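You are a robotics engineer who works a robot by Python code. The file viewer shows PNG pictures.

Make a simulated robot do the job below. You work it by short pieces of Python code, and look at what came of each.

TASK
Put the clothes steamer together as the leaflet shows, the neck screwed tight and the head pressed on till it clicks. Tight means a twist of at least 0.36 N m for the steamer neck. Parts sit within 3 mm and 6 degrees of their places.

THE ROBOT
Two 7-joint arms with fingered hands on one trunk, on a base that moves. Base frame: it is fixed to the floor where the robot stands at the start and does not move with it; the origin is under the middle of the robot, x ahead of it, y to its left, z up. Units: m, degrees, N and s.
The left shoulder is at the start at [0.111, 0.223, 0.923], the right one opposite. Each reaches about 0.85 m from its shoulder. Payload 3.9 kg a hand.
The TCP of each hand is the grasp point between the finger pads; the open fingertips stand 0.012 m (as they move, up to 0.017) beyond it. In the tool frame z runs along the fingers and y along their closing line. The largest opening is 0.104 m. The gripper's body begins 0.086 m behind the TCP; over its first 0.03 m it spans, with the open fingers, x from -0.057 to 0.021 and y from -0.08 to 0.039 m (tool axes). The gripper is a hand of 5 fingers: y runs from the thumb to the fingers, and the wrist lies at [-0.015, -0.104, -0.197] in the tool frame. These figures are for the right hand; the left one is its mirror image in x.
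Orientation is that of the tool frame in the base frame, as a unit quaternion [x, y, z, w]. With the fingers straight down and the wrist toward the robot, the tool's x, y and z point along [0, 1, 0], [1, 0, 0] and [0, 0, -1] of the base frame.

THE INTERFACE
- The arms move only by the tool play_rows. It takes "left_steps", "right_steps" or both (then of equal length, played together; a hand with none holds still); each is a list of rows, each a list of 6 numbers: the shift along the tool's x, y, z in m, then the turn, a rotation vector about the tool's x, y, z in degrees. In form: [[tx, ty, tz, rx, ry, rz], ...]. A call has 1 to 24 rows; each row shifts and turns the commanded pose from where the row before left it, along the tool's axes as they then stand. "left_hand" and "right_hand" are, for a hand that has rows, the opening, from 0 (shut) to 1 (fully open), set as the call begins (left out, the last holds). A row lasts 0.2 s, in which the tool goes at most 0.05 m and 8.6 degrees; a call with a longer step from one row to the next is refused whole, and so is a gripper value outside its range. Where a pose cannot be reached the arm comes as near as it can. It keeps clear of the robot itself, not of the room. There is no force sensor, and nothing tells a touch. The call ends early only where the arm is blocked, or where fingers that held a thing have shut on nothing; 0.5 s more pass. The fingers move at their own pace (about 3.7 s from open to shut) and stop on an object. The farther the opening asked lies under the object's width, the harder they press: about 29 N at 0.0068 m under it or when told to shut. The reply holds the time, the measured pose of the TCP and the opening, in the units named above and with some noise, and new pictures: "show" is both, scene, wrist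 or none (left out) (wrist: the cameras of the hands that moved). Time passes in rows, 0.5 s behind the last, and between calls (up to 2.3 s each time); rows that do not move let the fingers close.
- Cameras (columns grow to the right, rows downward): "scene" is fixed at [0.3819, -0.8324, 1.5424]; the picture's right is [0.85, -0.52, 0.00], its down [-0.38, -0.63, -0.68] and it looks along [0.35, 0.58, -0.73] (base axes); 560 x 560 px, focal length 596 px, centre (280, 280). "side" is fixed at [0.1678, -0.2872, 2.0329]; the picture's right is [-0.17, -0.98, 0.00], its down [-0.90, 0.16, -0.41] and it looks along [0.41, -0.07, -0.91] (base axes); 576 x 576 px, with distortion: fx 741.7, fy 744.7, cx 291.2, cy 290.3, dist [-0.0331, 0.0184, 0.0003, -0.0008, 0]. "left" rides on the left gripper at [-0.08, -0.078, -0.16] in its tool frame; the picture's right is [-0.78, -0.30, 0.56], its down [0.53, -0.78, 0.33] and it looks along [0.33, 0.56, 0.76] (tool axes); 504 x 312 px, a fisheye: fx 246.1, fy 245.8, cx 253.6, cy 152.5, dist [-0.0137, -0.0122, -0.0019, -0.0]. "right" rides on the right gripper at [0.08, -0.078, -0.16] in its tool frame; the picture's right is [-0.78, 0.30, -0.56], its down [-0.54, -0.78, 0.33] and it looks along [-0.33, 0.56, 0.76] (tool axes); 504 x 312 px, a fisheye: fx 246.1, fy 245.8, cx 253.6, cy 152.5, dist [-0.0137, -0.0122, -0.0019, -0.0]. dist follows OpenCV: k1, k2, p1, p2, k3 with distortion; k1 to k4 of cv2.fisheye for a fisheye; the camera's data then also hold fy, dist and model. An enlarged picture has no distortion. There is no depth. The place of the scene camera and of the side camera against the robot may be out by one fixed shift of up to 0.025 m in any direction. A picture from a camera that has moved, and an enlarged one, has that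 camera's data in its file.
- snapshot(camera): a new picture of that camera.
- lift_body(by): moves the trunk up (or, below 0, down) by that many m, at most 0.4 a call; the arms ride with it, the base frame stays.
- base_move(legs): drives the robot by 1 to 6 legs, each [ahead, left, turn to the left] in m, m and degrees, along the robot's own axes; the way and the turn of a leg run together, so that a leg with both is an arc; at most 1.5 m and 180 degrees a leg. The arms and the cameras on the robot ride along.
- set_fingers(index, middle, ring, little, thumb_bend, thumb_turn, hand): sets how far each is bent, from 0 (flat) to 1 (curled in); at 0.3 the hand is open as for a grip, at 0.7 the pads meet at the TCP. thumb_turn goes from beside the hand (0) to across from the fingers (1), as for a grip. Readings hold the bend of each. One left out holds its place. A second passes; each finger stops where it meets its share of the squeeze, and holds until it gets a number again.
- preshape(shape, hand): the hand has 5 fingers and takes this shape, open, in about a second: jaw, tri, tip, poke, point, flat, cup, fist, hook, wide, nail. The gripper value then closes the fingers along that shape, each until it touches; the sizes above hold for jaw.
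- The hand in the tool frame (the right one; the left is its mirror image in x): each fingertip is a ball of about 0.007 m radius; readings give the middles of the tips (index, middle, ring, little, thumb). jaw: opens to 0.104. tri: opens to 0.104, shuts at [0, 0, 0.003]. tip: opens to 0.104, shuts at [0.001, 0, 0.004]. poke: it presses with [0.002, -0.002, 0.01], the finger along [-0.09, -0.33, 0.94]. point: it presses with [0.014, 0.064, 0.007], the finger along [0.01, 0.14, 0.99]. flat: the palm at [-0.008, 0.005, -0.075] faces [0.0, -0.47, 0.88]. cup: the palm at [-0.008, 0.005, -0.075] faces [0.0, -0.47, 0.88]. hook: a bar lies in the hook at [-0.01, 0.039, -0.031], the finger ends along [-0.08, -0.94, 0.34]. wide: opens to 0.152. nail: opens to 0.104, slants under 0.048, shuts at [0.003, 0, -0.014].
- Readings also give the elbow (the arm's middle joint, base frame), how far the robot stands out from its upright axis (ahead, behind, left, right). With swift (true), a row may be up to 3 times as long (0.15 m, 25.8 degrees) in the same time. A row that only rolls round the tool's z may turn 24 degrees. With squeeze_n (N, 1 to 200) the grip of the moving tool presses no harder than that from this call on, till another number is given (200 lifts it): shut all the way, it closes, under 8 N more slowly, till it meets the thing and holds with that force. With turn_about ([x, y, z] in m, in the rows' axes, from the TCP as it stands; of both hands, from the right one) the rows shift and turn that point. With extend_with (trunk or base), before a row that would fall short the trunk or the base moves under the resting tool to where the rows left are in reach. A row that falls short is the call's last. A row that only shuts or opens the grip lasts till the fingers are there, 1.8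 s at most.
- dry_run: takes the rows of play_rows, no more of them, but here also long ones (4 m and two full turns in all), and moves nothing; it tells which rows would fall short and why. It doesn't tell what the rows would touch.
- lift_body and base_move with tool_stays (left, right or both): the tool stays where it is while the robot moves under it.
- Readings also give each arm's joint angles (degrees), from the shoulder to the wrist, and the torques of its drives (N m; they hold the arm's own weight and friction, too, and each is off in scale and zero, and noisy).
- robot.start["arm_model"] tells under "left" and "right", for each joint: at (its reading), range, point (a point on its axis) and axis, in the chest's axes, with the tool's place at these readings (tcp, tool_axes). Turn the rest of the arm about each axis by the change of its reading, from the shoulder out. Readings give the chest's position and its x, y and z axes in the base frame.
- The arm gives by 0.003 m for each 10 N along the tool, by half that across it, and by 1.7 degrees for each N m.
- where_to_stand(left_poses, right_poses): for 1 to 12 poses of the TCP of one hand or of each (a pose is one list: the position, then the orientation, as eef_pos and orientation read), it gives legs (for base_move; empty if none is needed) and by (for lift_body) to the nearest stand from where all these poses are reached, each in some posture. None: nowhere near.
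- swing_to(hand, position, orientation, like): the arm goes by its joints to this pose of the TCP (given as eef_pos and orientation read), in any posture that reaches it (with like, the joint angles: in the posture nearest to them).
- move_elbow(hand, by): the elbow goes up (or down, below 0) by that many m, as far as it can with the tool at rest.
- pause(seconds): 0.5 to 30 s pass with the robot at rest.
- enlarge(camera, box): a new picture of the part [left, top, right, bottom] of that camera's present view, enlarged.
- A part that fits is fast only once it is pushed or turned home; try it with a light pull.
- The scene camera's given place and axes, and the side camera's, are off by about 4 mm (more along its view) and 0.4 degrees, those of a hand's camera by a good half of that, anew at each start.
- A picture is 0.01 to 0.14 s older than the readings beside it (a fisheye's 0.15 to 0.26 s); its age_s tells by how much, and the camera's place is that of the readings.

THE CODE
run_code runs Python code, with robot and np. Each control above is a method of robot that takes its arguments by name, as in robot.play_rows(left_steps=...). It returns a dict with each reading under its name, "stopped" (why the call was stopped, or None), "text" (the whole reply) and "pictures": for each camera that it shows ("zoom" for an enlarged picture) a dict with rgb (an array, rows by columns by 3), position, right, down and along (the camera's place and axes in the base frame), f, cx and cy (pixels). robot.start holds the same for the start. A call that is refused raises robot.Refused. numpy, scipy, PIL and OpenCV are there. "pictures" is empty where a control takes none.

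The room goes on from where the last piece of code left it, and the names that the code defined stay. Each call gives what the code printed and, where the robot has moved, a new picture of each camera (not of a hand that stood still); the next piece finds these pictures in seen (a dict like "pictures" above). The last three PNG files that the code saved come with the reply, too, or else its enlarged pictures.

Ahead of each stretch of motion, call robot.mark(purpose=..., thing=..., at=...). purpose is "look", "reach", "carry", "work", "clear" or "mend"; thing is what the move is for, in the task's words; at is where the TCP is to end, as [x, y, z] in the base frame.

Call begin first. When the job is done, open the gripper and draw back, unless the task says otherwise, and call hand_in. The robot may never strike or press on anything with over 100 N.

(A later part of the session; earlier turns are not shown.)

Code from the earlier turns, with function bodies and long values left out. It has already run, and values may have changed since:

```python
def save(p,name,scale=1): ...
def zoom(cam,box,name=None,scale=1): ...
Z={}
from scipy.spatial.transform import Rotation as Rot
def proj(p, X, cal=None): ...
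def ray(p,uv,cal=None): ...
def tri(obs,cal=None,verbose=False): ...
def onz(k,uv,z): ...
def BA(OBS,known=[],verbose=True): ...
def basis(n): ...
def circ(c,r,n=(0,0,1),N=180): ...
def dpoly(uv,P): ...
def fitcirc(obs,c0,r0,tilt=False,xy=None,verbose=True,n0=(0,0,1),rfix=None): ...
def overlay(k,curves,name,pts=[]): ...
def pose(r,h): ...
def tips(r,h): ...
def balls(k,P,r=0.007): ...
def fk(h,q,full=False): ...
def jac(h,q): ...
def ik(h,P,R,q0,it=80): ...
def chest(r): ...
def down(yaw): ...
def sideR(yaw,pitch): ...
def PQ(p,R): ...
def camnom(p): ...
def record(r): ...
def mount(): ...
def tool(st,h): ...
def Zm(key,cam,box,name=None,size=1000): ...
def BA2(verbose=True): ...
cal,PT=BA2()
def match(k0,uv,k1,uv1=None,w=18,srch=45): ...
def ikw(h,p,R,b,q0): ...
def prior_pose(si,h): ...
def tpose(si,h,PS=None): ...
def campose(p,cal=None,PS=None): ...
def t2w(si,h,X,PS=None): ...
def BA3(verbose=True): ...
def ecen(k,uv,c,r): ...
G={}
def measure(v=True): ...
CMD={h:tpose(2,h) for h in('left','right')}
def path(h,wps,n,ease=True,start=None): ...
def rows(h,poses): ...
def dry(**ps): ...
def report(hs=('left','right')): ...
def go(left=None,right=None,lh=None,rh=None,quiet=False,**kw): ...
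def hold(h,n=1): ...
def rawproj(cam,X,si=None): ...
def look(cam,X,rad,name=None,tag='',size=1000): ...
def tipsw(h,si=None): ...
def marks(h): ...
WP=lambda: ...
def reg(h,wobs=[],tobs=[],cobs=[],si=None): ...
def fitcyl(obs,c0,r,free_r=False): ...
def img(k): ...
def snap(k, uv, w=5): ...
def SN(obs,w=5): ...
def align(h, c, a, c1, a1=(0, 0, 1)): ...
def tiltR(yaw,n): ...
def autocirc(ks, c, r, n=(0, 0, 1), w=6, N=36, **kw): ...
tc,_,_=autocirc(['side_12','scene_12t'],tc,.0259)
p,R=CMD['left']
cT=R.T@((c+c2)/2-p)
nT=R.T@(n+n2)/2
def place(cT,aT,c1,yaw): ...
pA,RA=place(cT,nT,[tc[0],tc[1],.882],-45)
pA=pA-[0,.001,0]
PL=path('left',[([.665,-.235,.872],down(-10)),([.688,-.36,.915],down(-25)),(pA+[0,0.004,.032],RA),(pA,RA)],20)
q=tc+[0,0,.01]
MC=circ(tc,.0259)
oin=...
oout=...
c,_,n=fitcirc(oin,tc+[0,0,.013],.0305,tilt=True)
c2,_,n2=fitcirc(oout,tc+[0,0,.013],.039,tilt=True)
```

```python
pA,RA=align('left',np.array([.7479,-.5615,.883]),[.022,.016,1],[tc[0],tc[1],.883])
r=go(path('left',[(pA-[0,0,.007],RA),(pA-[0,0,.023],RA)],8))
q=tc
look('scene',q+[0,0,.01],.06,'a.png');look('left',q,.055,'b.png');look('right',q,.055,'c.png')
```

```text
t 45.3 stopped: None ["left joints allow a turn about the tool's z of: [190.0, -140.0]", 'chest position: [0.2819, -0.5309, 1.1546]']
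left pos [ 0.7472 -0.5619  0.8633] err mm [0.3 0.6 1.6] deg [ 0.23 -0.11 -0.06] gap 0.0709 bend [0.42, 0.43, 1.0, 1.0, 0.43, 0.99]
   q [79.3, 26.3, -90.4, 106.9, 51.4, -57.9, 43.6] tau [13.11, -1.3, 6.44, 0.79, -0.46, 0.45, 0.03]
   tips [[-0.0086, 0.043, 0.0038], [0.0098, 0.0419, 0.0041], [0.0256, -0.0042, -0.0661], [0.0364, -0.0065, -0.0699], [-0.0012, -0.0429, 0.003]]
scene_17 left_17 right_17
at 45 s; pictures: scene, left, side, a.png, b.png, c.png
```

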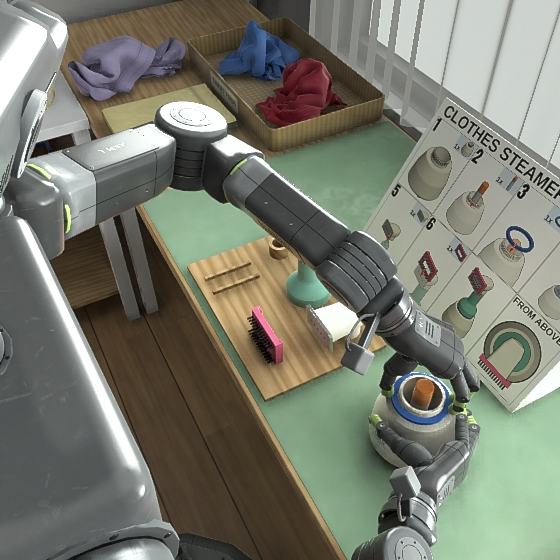

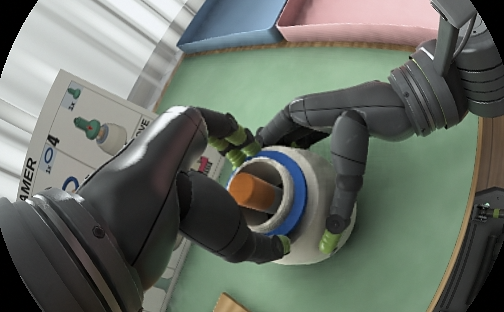

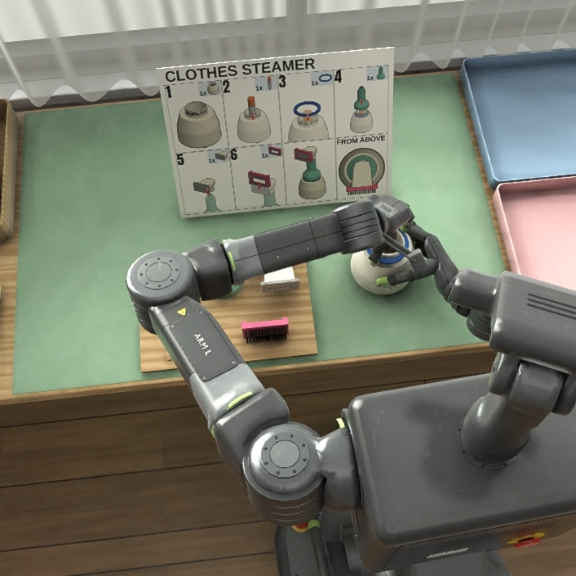

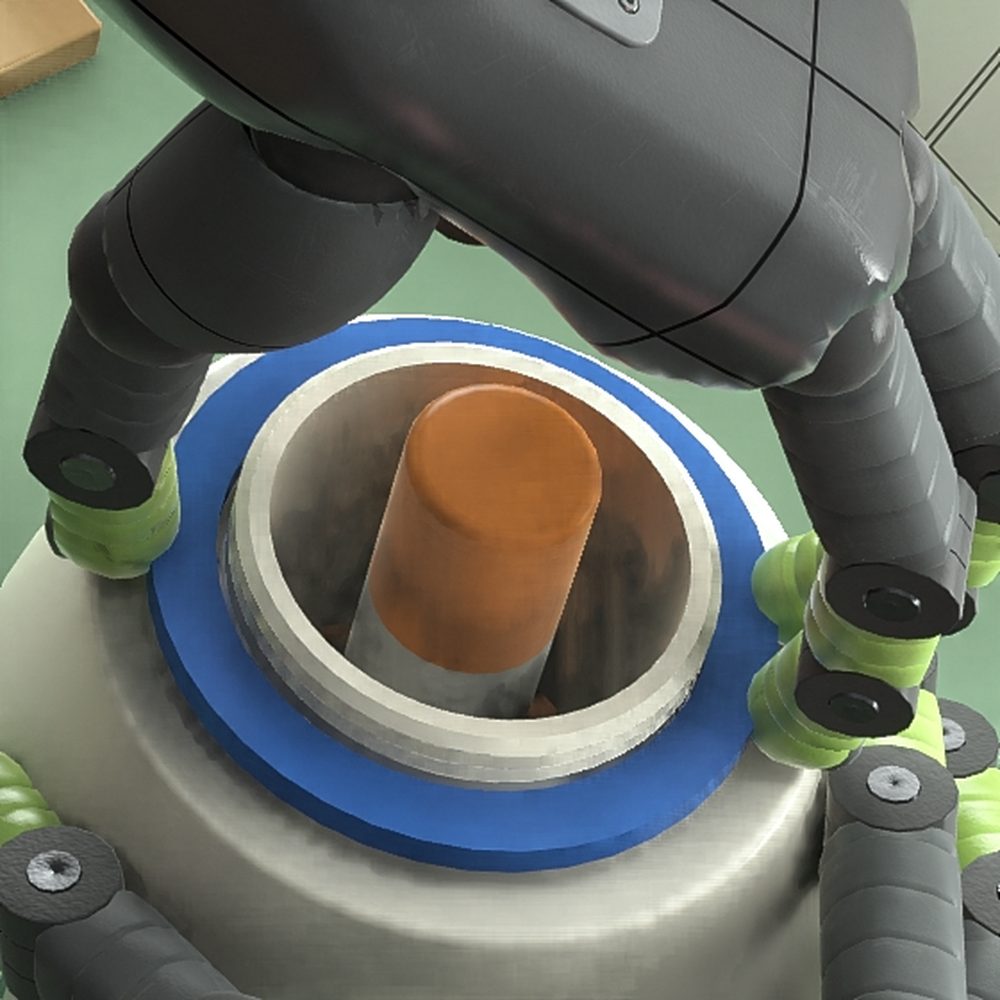

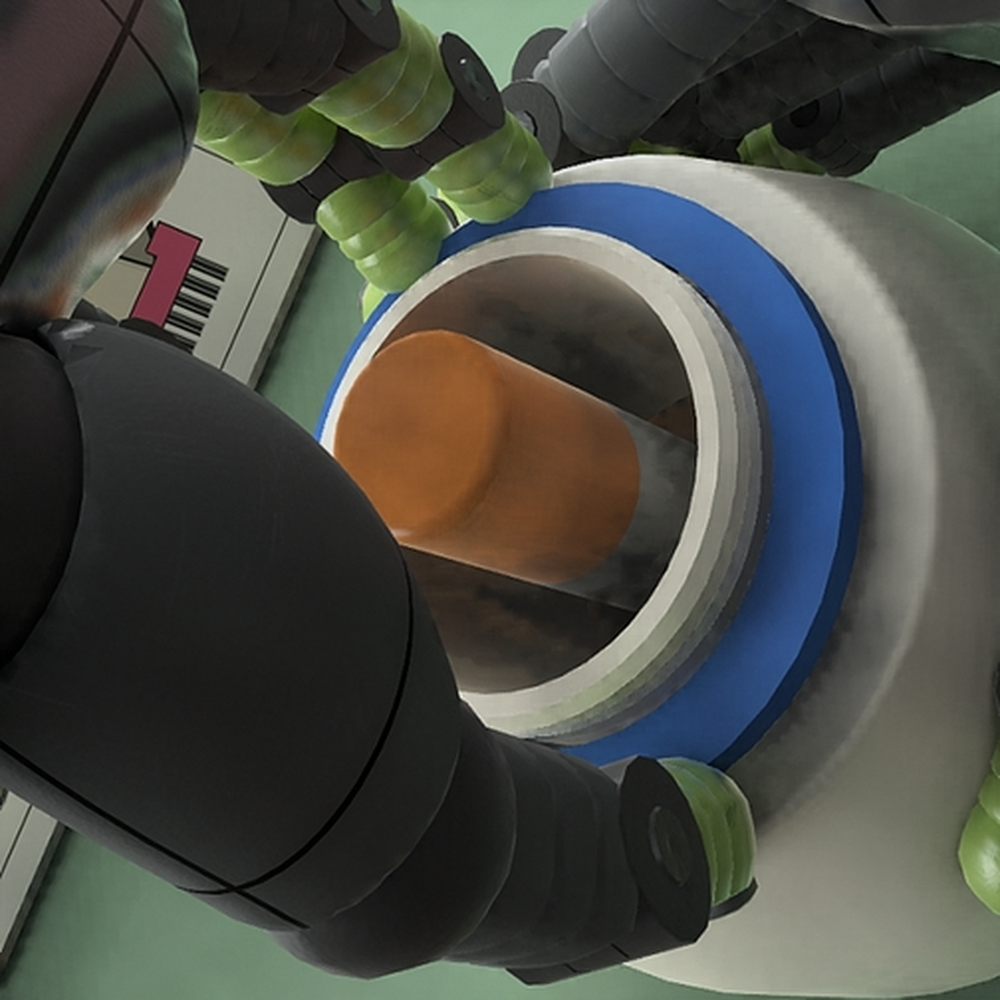

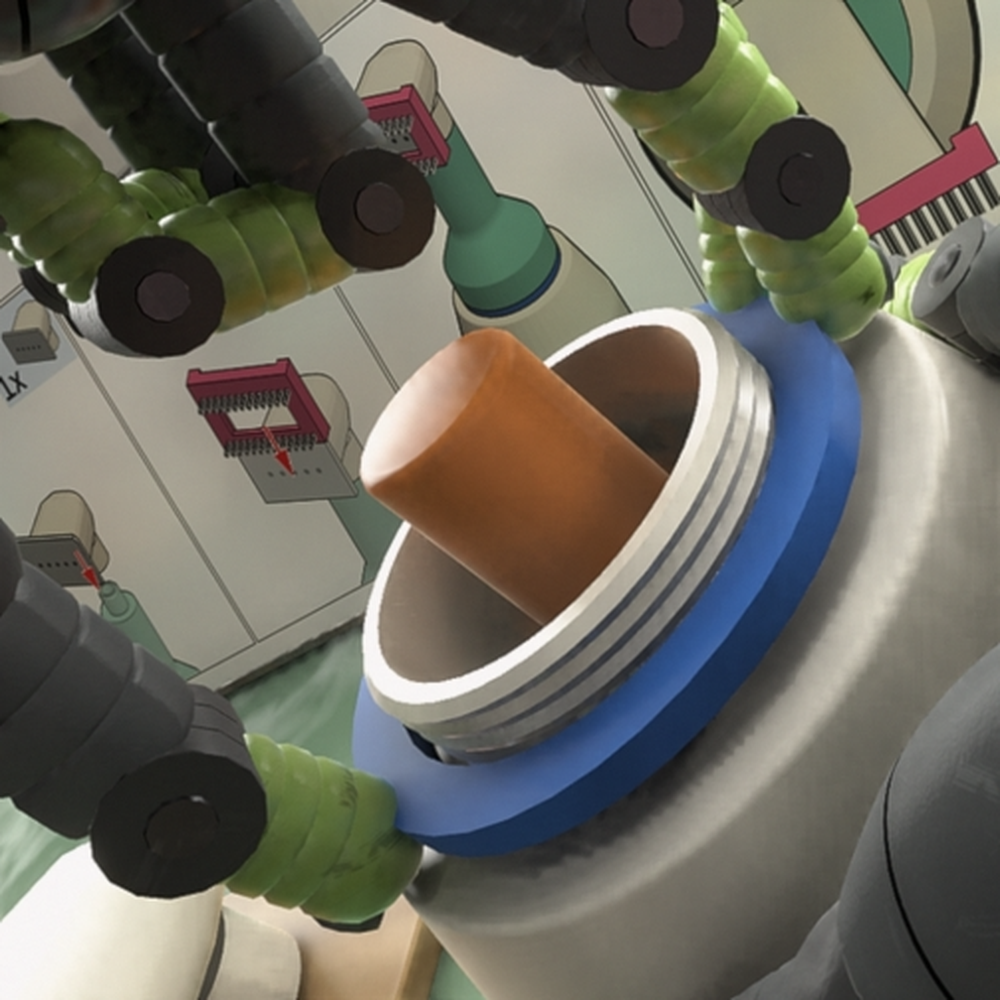

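```python
p,R=CMD['left']
robot.mark(purpose='clear',thing='seal ring',at=[float(p[0]),float(p[1]),0.905])
r=go(hold('left',1),lh=0.81,quiet=True)
r=go(path('left',[(p+[0,0,.043],R)],5))
look('scene',tc,.06,'a.png');look('side',tc,.06,'b.png');look('right',tc,.055,'c.png')
```

```text
t 48.3 stopped: None ["left joints allow a turn about the tool's z of: [190.0, -140.0]", 'chest position: [0.2823, -0.5311, 1.1541]']
left pos [ 0.7463 -0.561   0.9062] err mm [-0.5  1.5  1.4] deg [0.22 0.07 0.01] gap 0.0841 bend [0.38, 0.37, 0.95, 0.96, 0.38, 0.98]
   q [84.2, 26.7, -88.5, 108.7, 57.1, -61.0, 43.2] tau [14.84, -1.29, 7.51, 0.32, -0.4, 0.5, -0.01]
   tips [[-0.0091, 0.0489, 0.0042], [0.0095, 0.0497, 0.0035], [0.025, -0.0068, -0.0562], [0.0352, -0.0084, -0.0624], [0.0005, -0.0502, 0.0034]]
scene_19 side_19 right_19
at 48 s; pictures: scene, left, side, a.png, b.png, c.png
```

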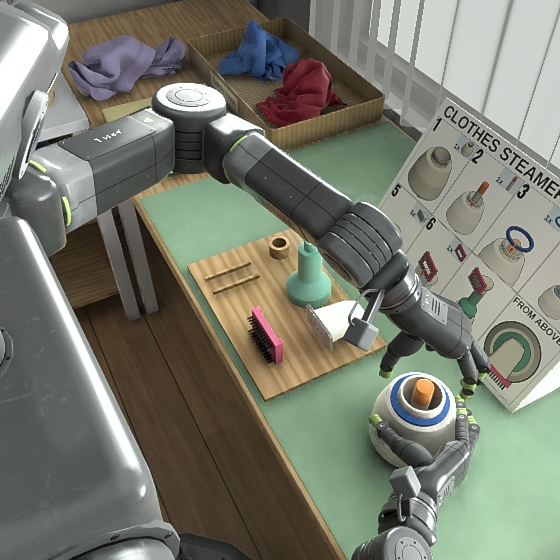

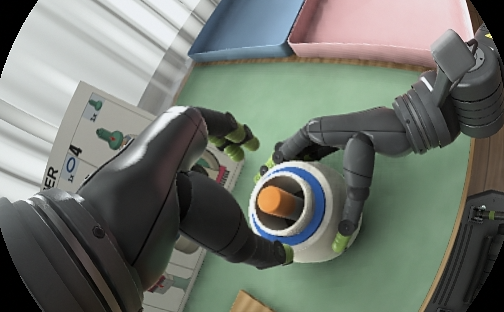

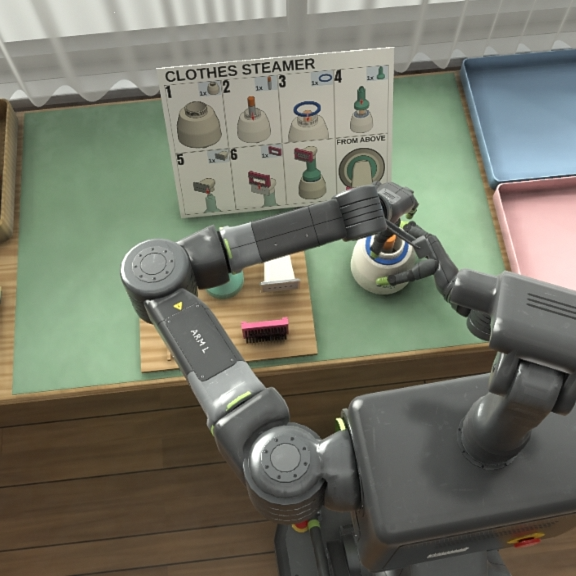

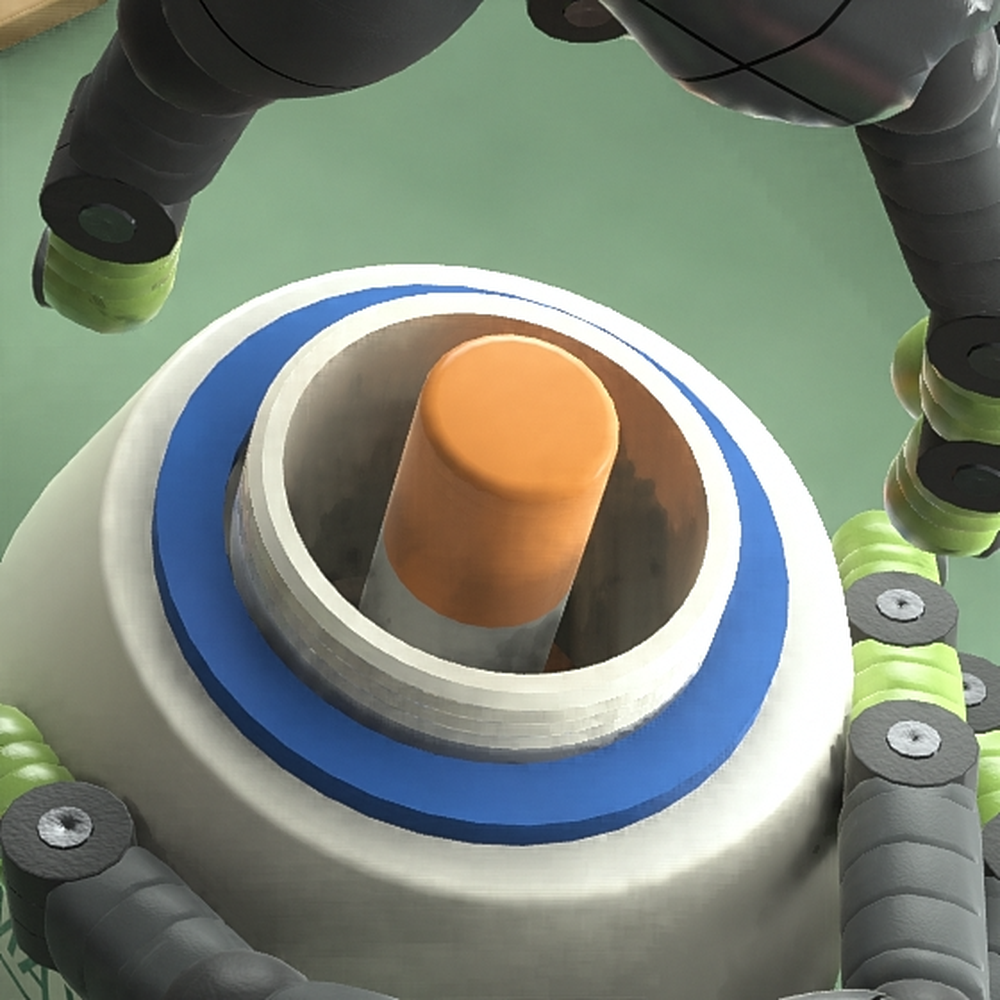

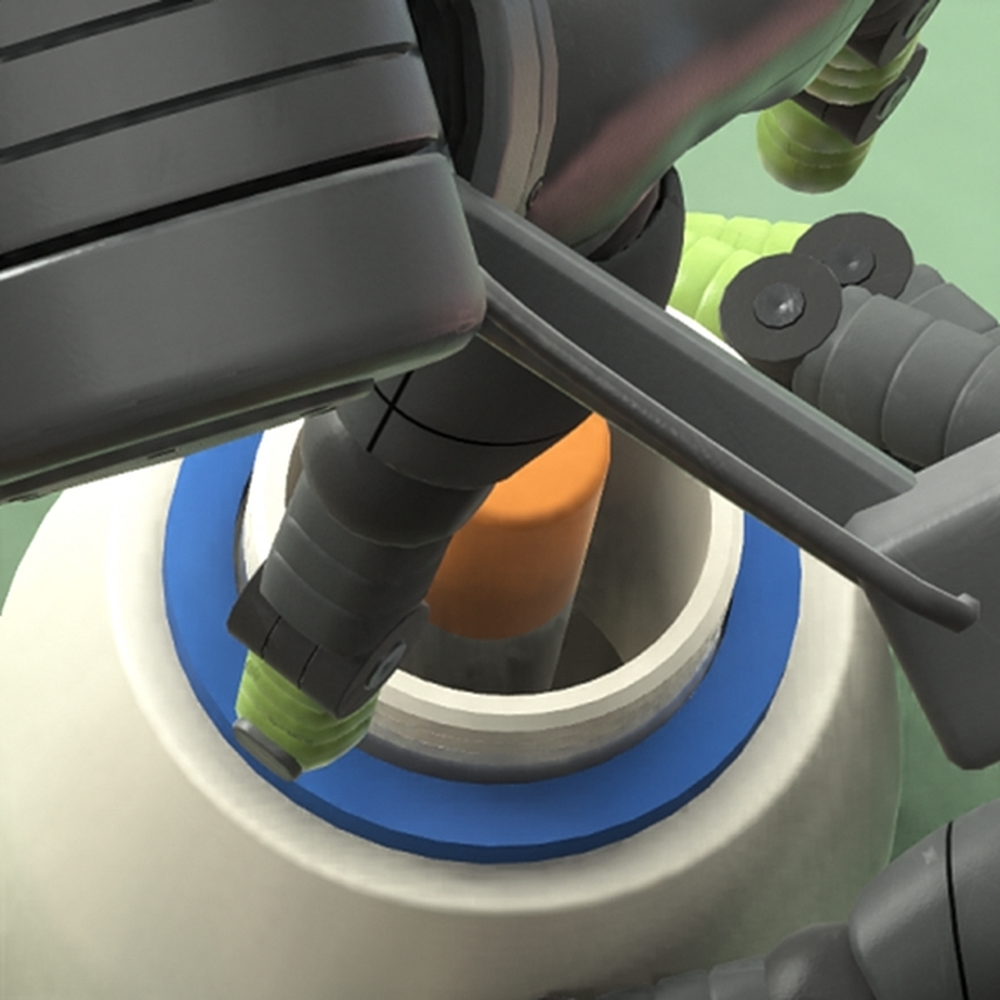

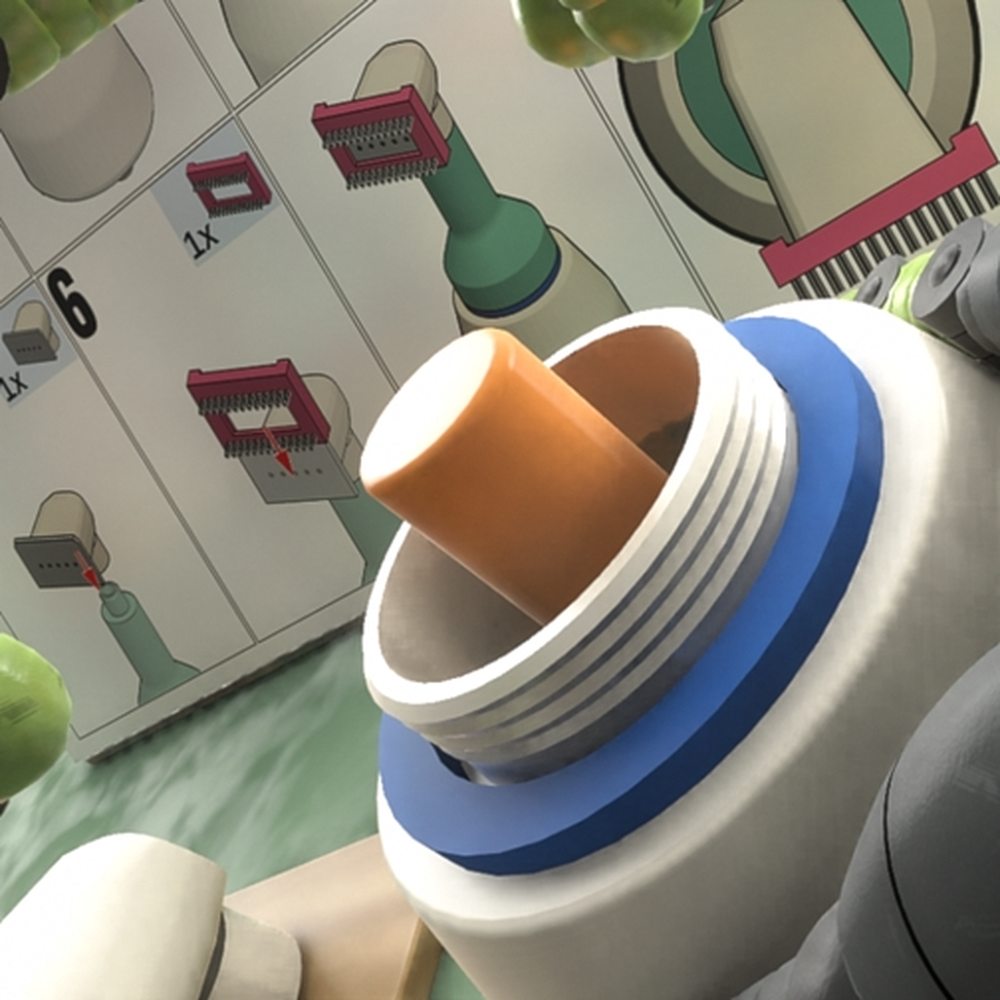

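```python
rtop=fitcirc(SN({'scene_19':[(430,284),(153,525),(790,595),(520,825),(250,700),(700,768),(230,356)],'side_19':[(163,560),(800,570),(490,847),(730,735)]},3),tc-[0,0,.014],.039,tilt=True)
nc=G['tube'][0];print(nc)
Rn=down(5);pn=np.array([nc[0],nc[1],.8625])-[-.0003,.0008,0]
ps=np.array([tc[0],tc[1],.96])
dry(left=[(pn+[0,0,.06],Rn),(pn,Rn),(pn+[0,0,.14],down(15)),(ps+[0,0,.04],down(55)),(ps,down(55))]+[(ps,down(a)) for a in range(40,-150,-15)])
```

```text
c [ 0.7475 -0.5605  0.8558] r 0.0391 n [0.001  0.0092 1.    ] rms 4.6
[ 0.7692 -0.2584  0.8738]
left_steps 18 max step 0.3046 50.01
every row is in reach
left fingertips at the last pose, as now bent (base frame): [[0.704, -0.584, 0.957], [0.716, -0.598, 0.957], [0.769, -0.574, 1.017], [0.777, -0.582, 1.023], [0.786, -0.528, 0.958]]
at 48 s; pictures: scene, side
```

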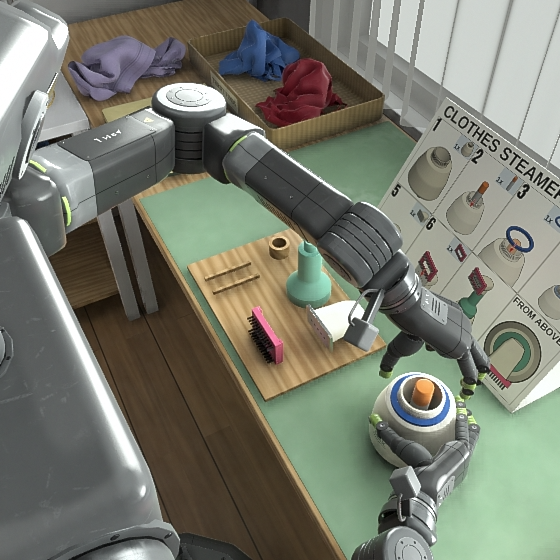

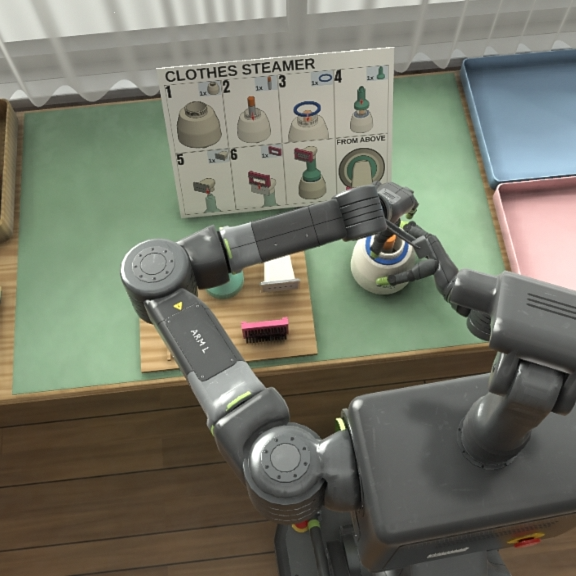

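```python
robot.mark(purpose='reach',thing='steamer neck',at=[float(x) for x in pn])
PL=path('left',[([.755,-.45,.932],down(-28)),(pn+[0,-.008,.062],down(2)),(pn+[0,0,.03],Rn),(pn,Rn)],17)
r=go(PL,lh=0.58)
k=look('scene',pn+[0,0,.01],.1);overlay(k,balls(k,tipsw('left'))+[circ(nc,.02)],'a.png',marks('left'))
k=look('left',pn,.06);overlay(k,balls(k,tipsw('left'))+[circ(nc,.02)],'b.png',WP())
look('side',tc,.055,'c.png');look('scene',tc,.055,tag='t');look('right',tc,.055)
```

```text
t 52.3 stopped: None ["left joints allow a turn about the tool's z of: [210.0, -120.0]", 'chest position: [0.2828, -0.5305, 1.154]']
left pos [ 0.7696 -0.2569  0.8634] err mm [0.2 2.3 0.9] deg [-0.29 -0.19 -0.34] gap 0.06 bend [0.47, 0.47, 0.95, 0.96, 0.47, 1.0]
   q [76.2, 64.8, -87.6, 118.1, 42.9, -64.8, 69.0] tau [10.69, 3.09, 6.86, 0.74, -0.75, 0.26, 0.01]
   tips [[-0.0095, 0.0371, 0.0041], [0.0089, 0.0369, 0.0049], [0.025, -0.0068, -0.0562], [0.0352, -0.0084, -0.0624], [-0.0003, -0.0382, 0.0029]]
scene_20 left_20 side_20 scene_20t right_20
at 52 s; pictures: scene, left, side, a.png, b.png, c.png
```

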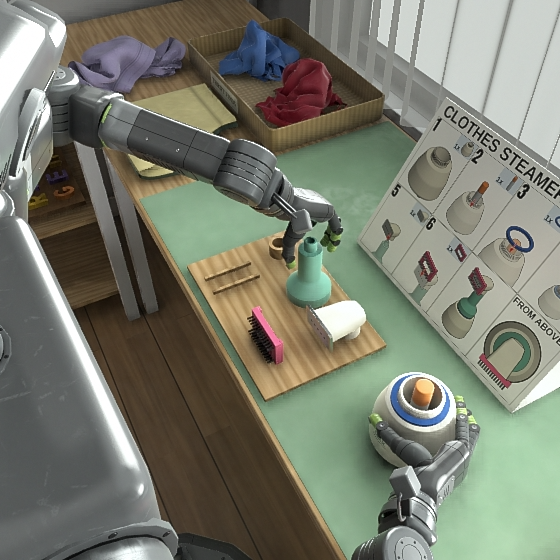

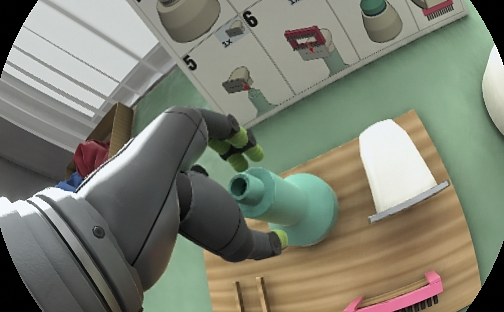

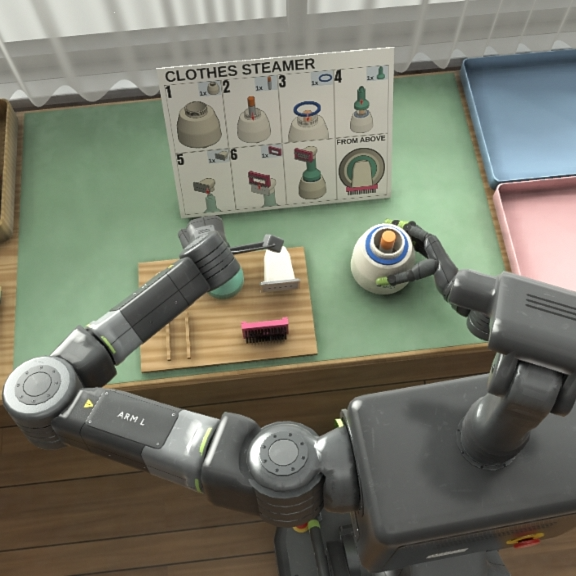

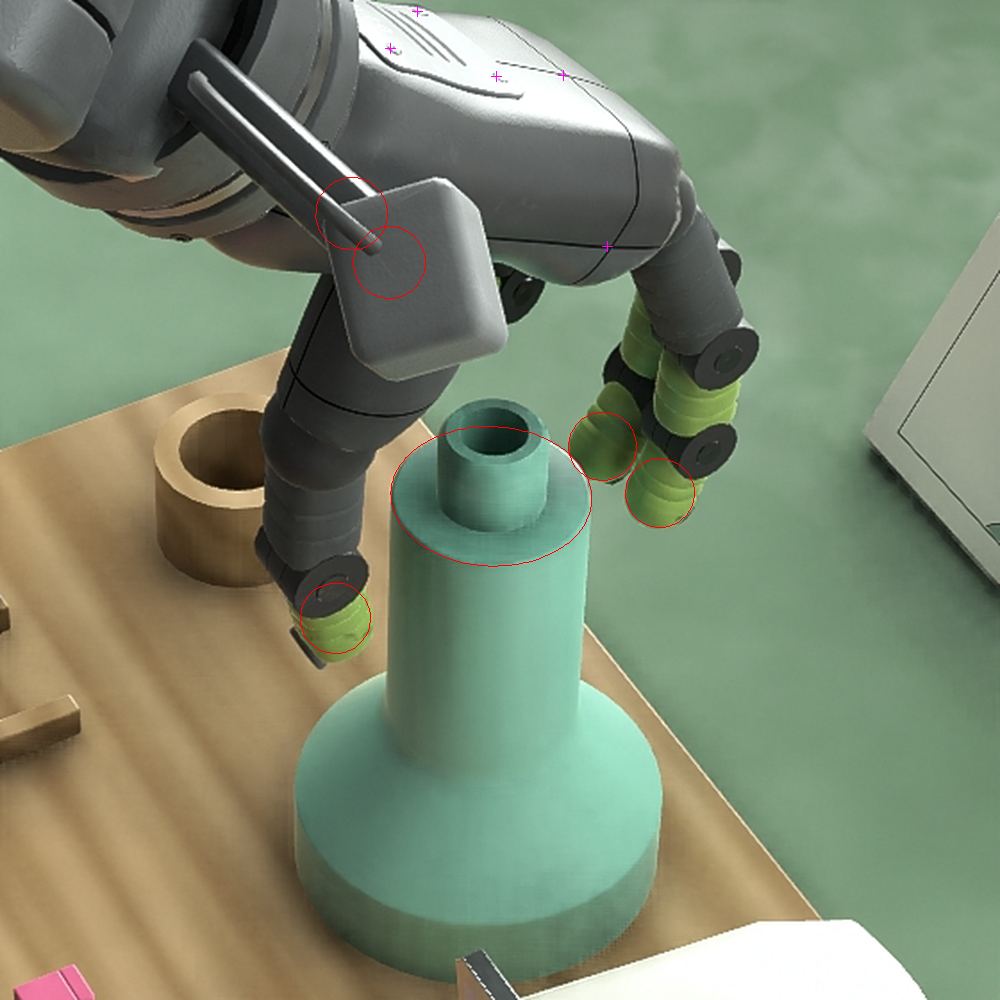

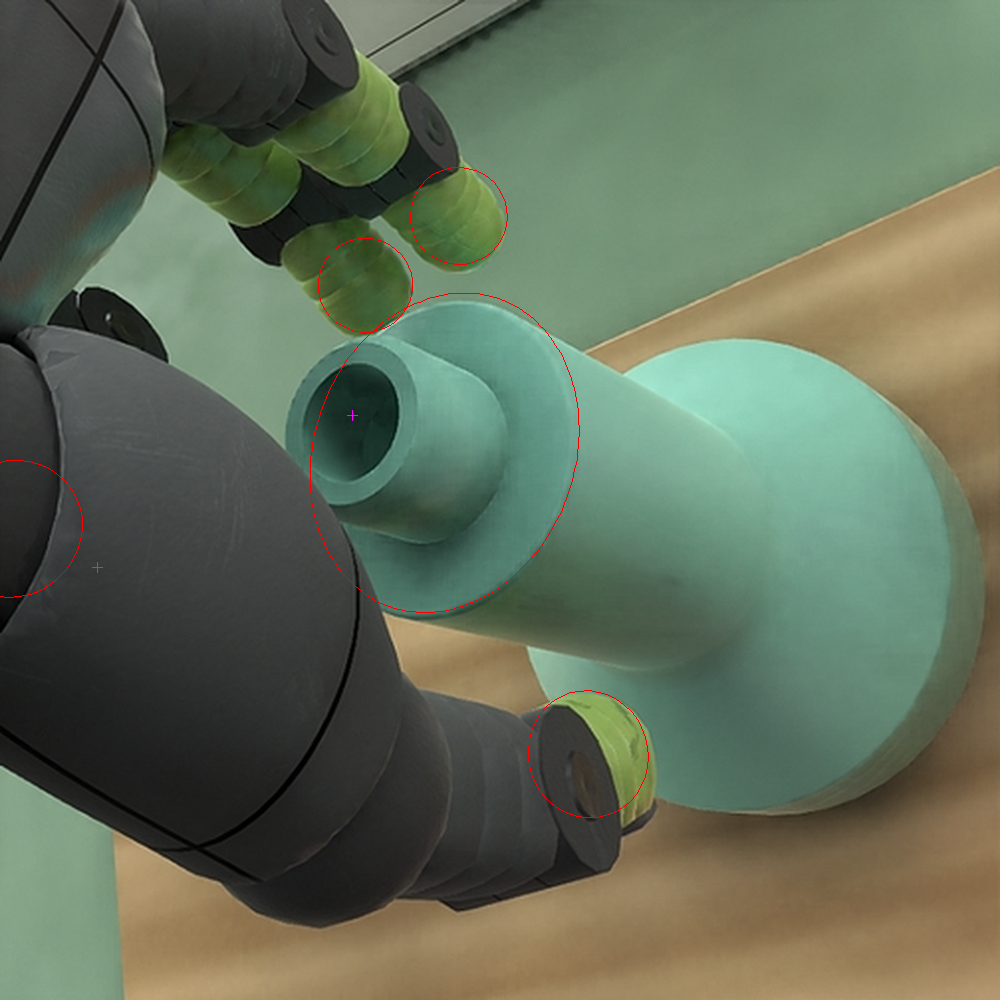

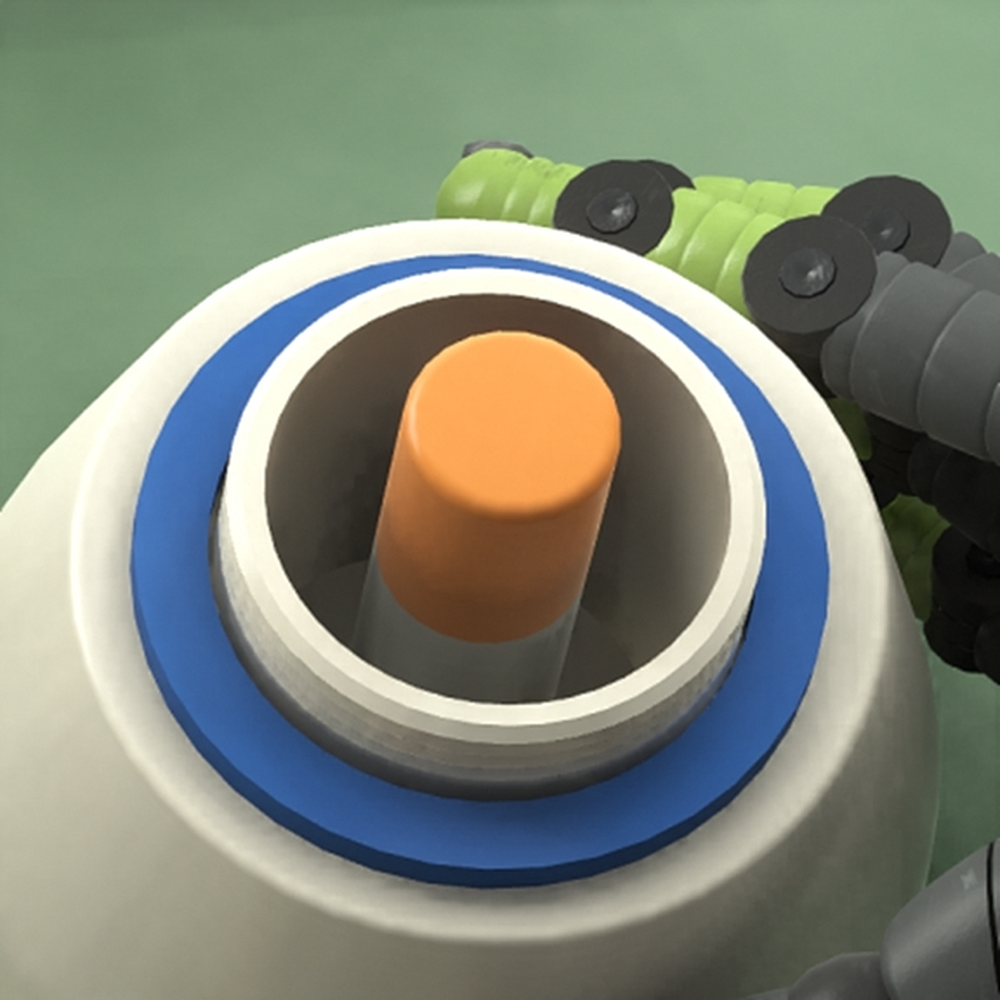

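```python
tc,_,_=autocirc(['side_20','scene_20t'],tc,.0259);MC=circ(tc,.0259)
rtop=autocirc(['side_20','scene_20t'],rtop[0],.039,w=4,tilt=True)
r=go(hold('left',2),lh=0.0,squeeze_n=20)
k=look('scene',pn+[0,0,-.02],.1);overlay(k,balls(k,tipsw('left'))+[circ(nc,.02),circ(G['skirt'][0],.039)],'a.png',marks('left'))
k=look('left',pn,.06);overlay(k,balls(k,tipsw('left'))+[circ(nc,.02)],'b.png',WP())
```

```text
{'side_20': 36, 'scene_20t': 36} c [ 0.7479 -0.5611  0.8691] r 0.0259 n [0. 0. 1.] rms 0.2
{'side_20': 33, 'scene_20t': 34} c [ 0.7474 -0.5606  0.856 ] r 0.0389 n [-0.0025 -0.0015  1.    ] rms 0.3
t 54.4 stopped: None ["left joints allow a turn about the tool's z of: [210.0, -120.0]", 'chest position: [0.2829, -0.5305, 1.154]']
left pos [ 0.7699 -0.2581  0.8621] err mm [ 0.4  1.2 -0.4] deg [-0.34 -0.19 -0.29] gap 0.0308 bend [0.58, 0.59, 0.99, 1.0, 0.56, 1.0]
   q [76.1, 64.6, -87.6, 118.2, 42.8, -64.9, 69.2] tau [11.24, 3.44, 7.11, 0.94, -0.8, 0.32, 0.01]
   tips [[-0.0094, 0.0239, 0.0036], [0.0098, 0.0222, 0.0038], [0.0255, -0.007, -0.0622], [0.0364, -0.0075, -0.0673], [-0.0002, -0.0244, 0.003]]
scene_21 left_21
at 54 s; pictures: scene, left, side, a.png, b.png
```

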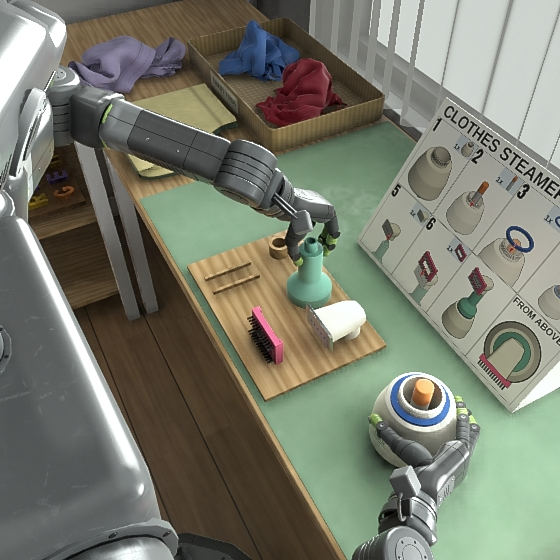

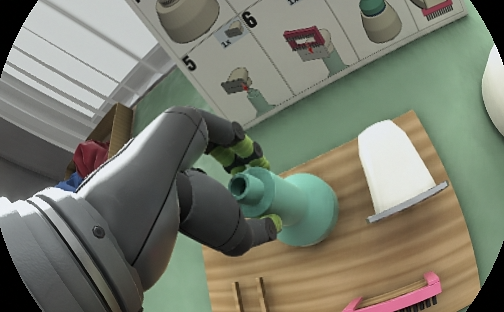

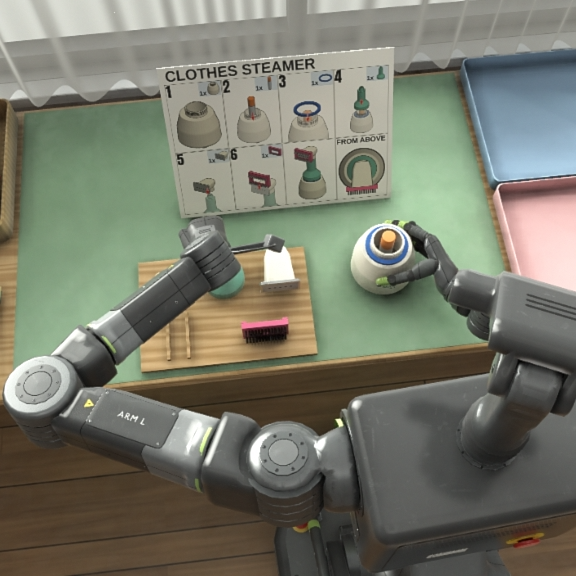

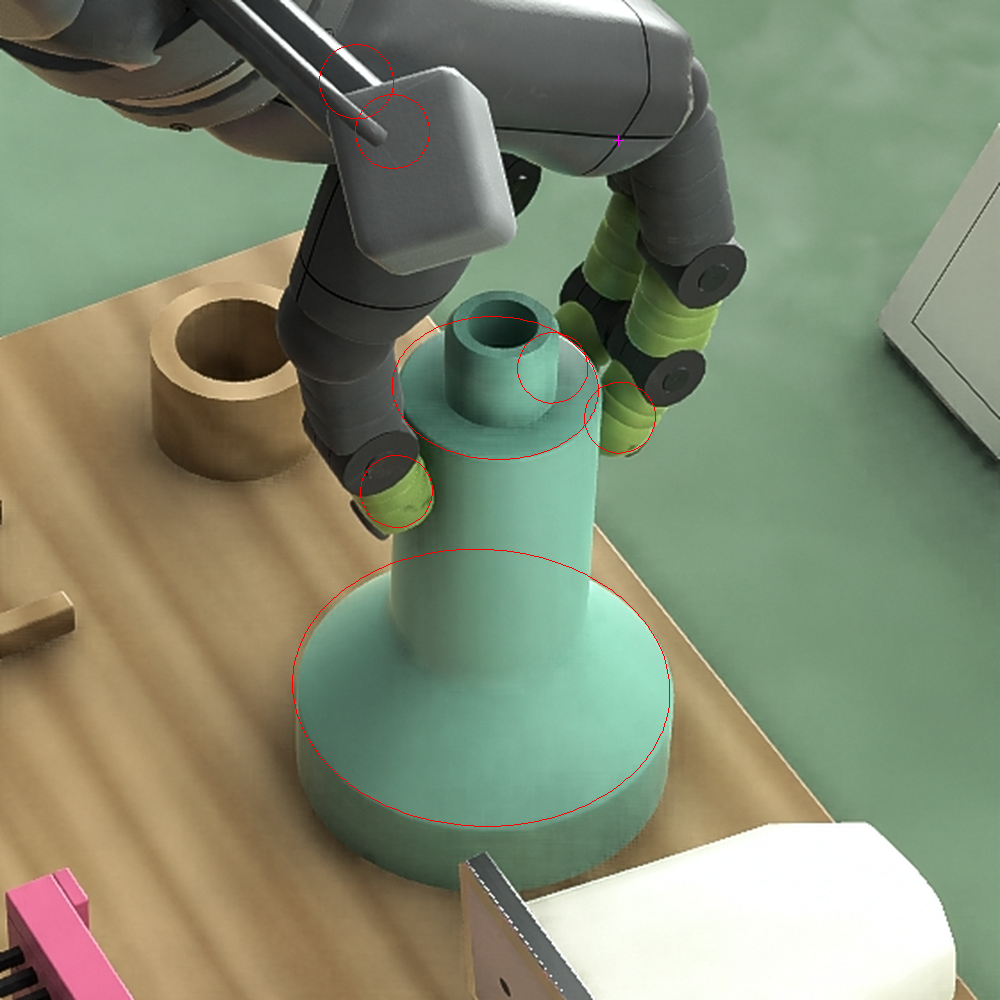

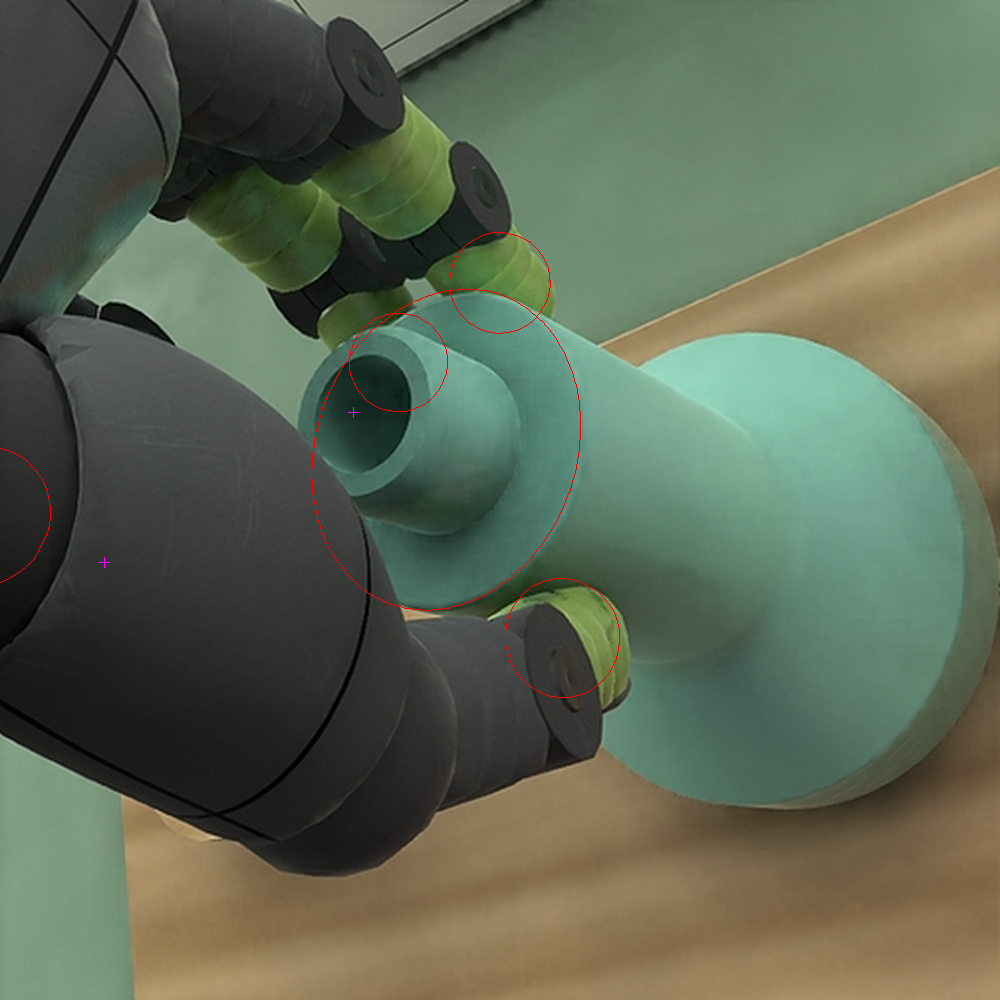

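```python
p,R=CMD['left'];Y0=45
robot.mark(purpose='carry',thing='steamer neck onto the tank',at=[float(tc[0]),float(tc[1]),0.957])
ps=np.array([tc[0],tc[1]-.001,.986])
PL=path('left',[(p+[0,0,.05],R),(p+[-.002,-.03,.115],down(10)),([.757,-.42,1.005],down(28)),(ps+[0,0.006,.016],down(Y0)),(ps,down(Y0))],21)
r=go(PL)
q=tc+[0,0,.06]
look('scene',q,.09,'a.png');look('left',q,.075,'b.png');look('right',q-[0,0,.015],.07,'c.png');look('side',q,.09)
```

```text
t 59.6 stopped: None ["left joints allow a turn about the tool's z of: [270.0, -70.0]", 'chest position: [0.2832, -0.5338, 1.1533]']
left pos [ 0.7485 -0.5621  0.9859] err mm [ 0.6  0.  -0.1] deg [ 0.18  0.06 -0.28] gap 0.0285 bend [0.59, 0.59, 1.0, 1.0, 0.57, 1.0]
   q [111.5, -0.4, -103.8, 92.2, 81.4, -102.0, 133.4] tau [14.99, 2.96, 6.25, -1.75, -0.76, -0.29, 0.06]
   tips [[-0.009, 0.0214, 0.0043], [0.0083, 0.0206, 0.0041], [0.0257, -0.0042, -0.0664], [0.0377, -0.0048, -0.0715], [0.0016, -0.026, 0.0027]]
scene_22 left_22 right_22 side_22
at 60 s; pictures: scene, left, side, a.png, b.png, c.png
```

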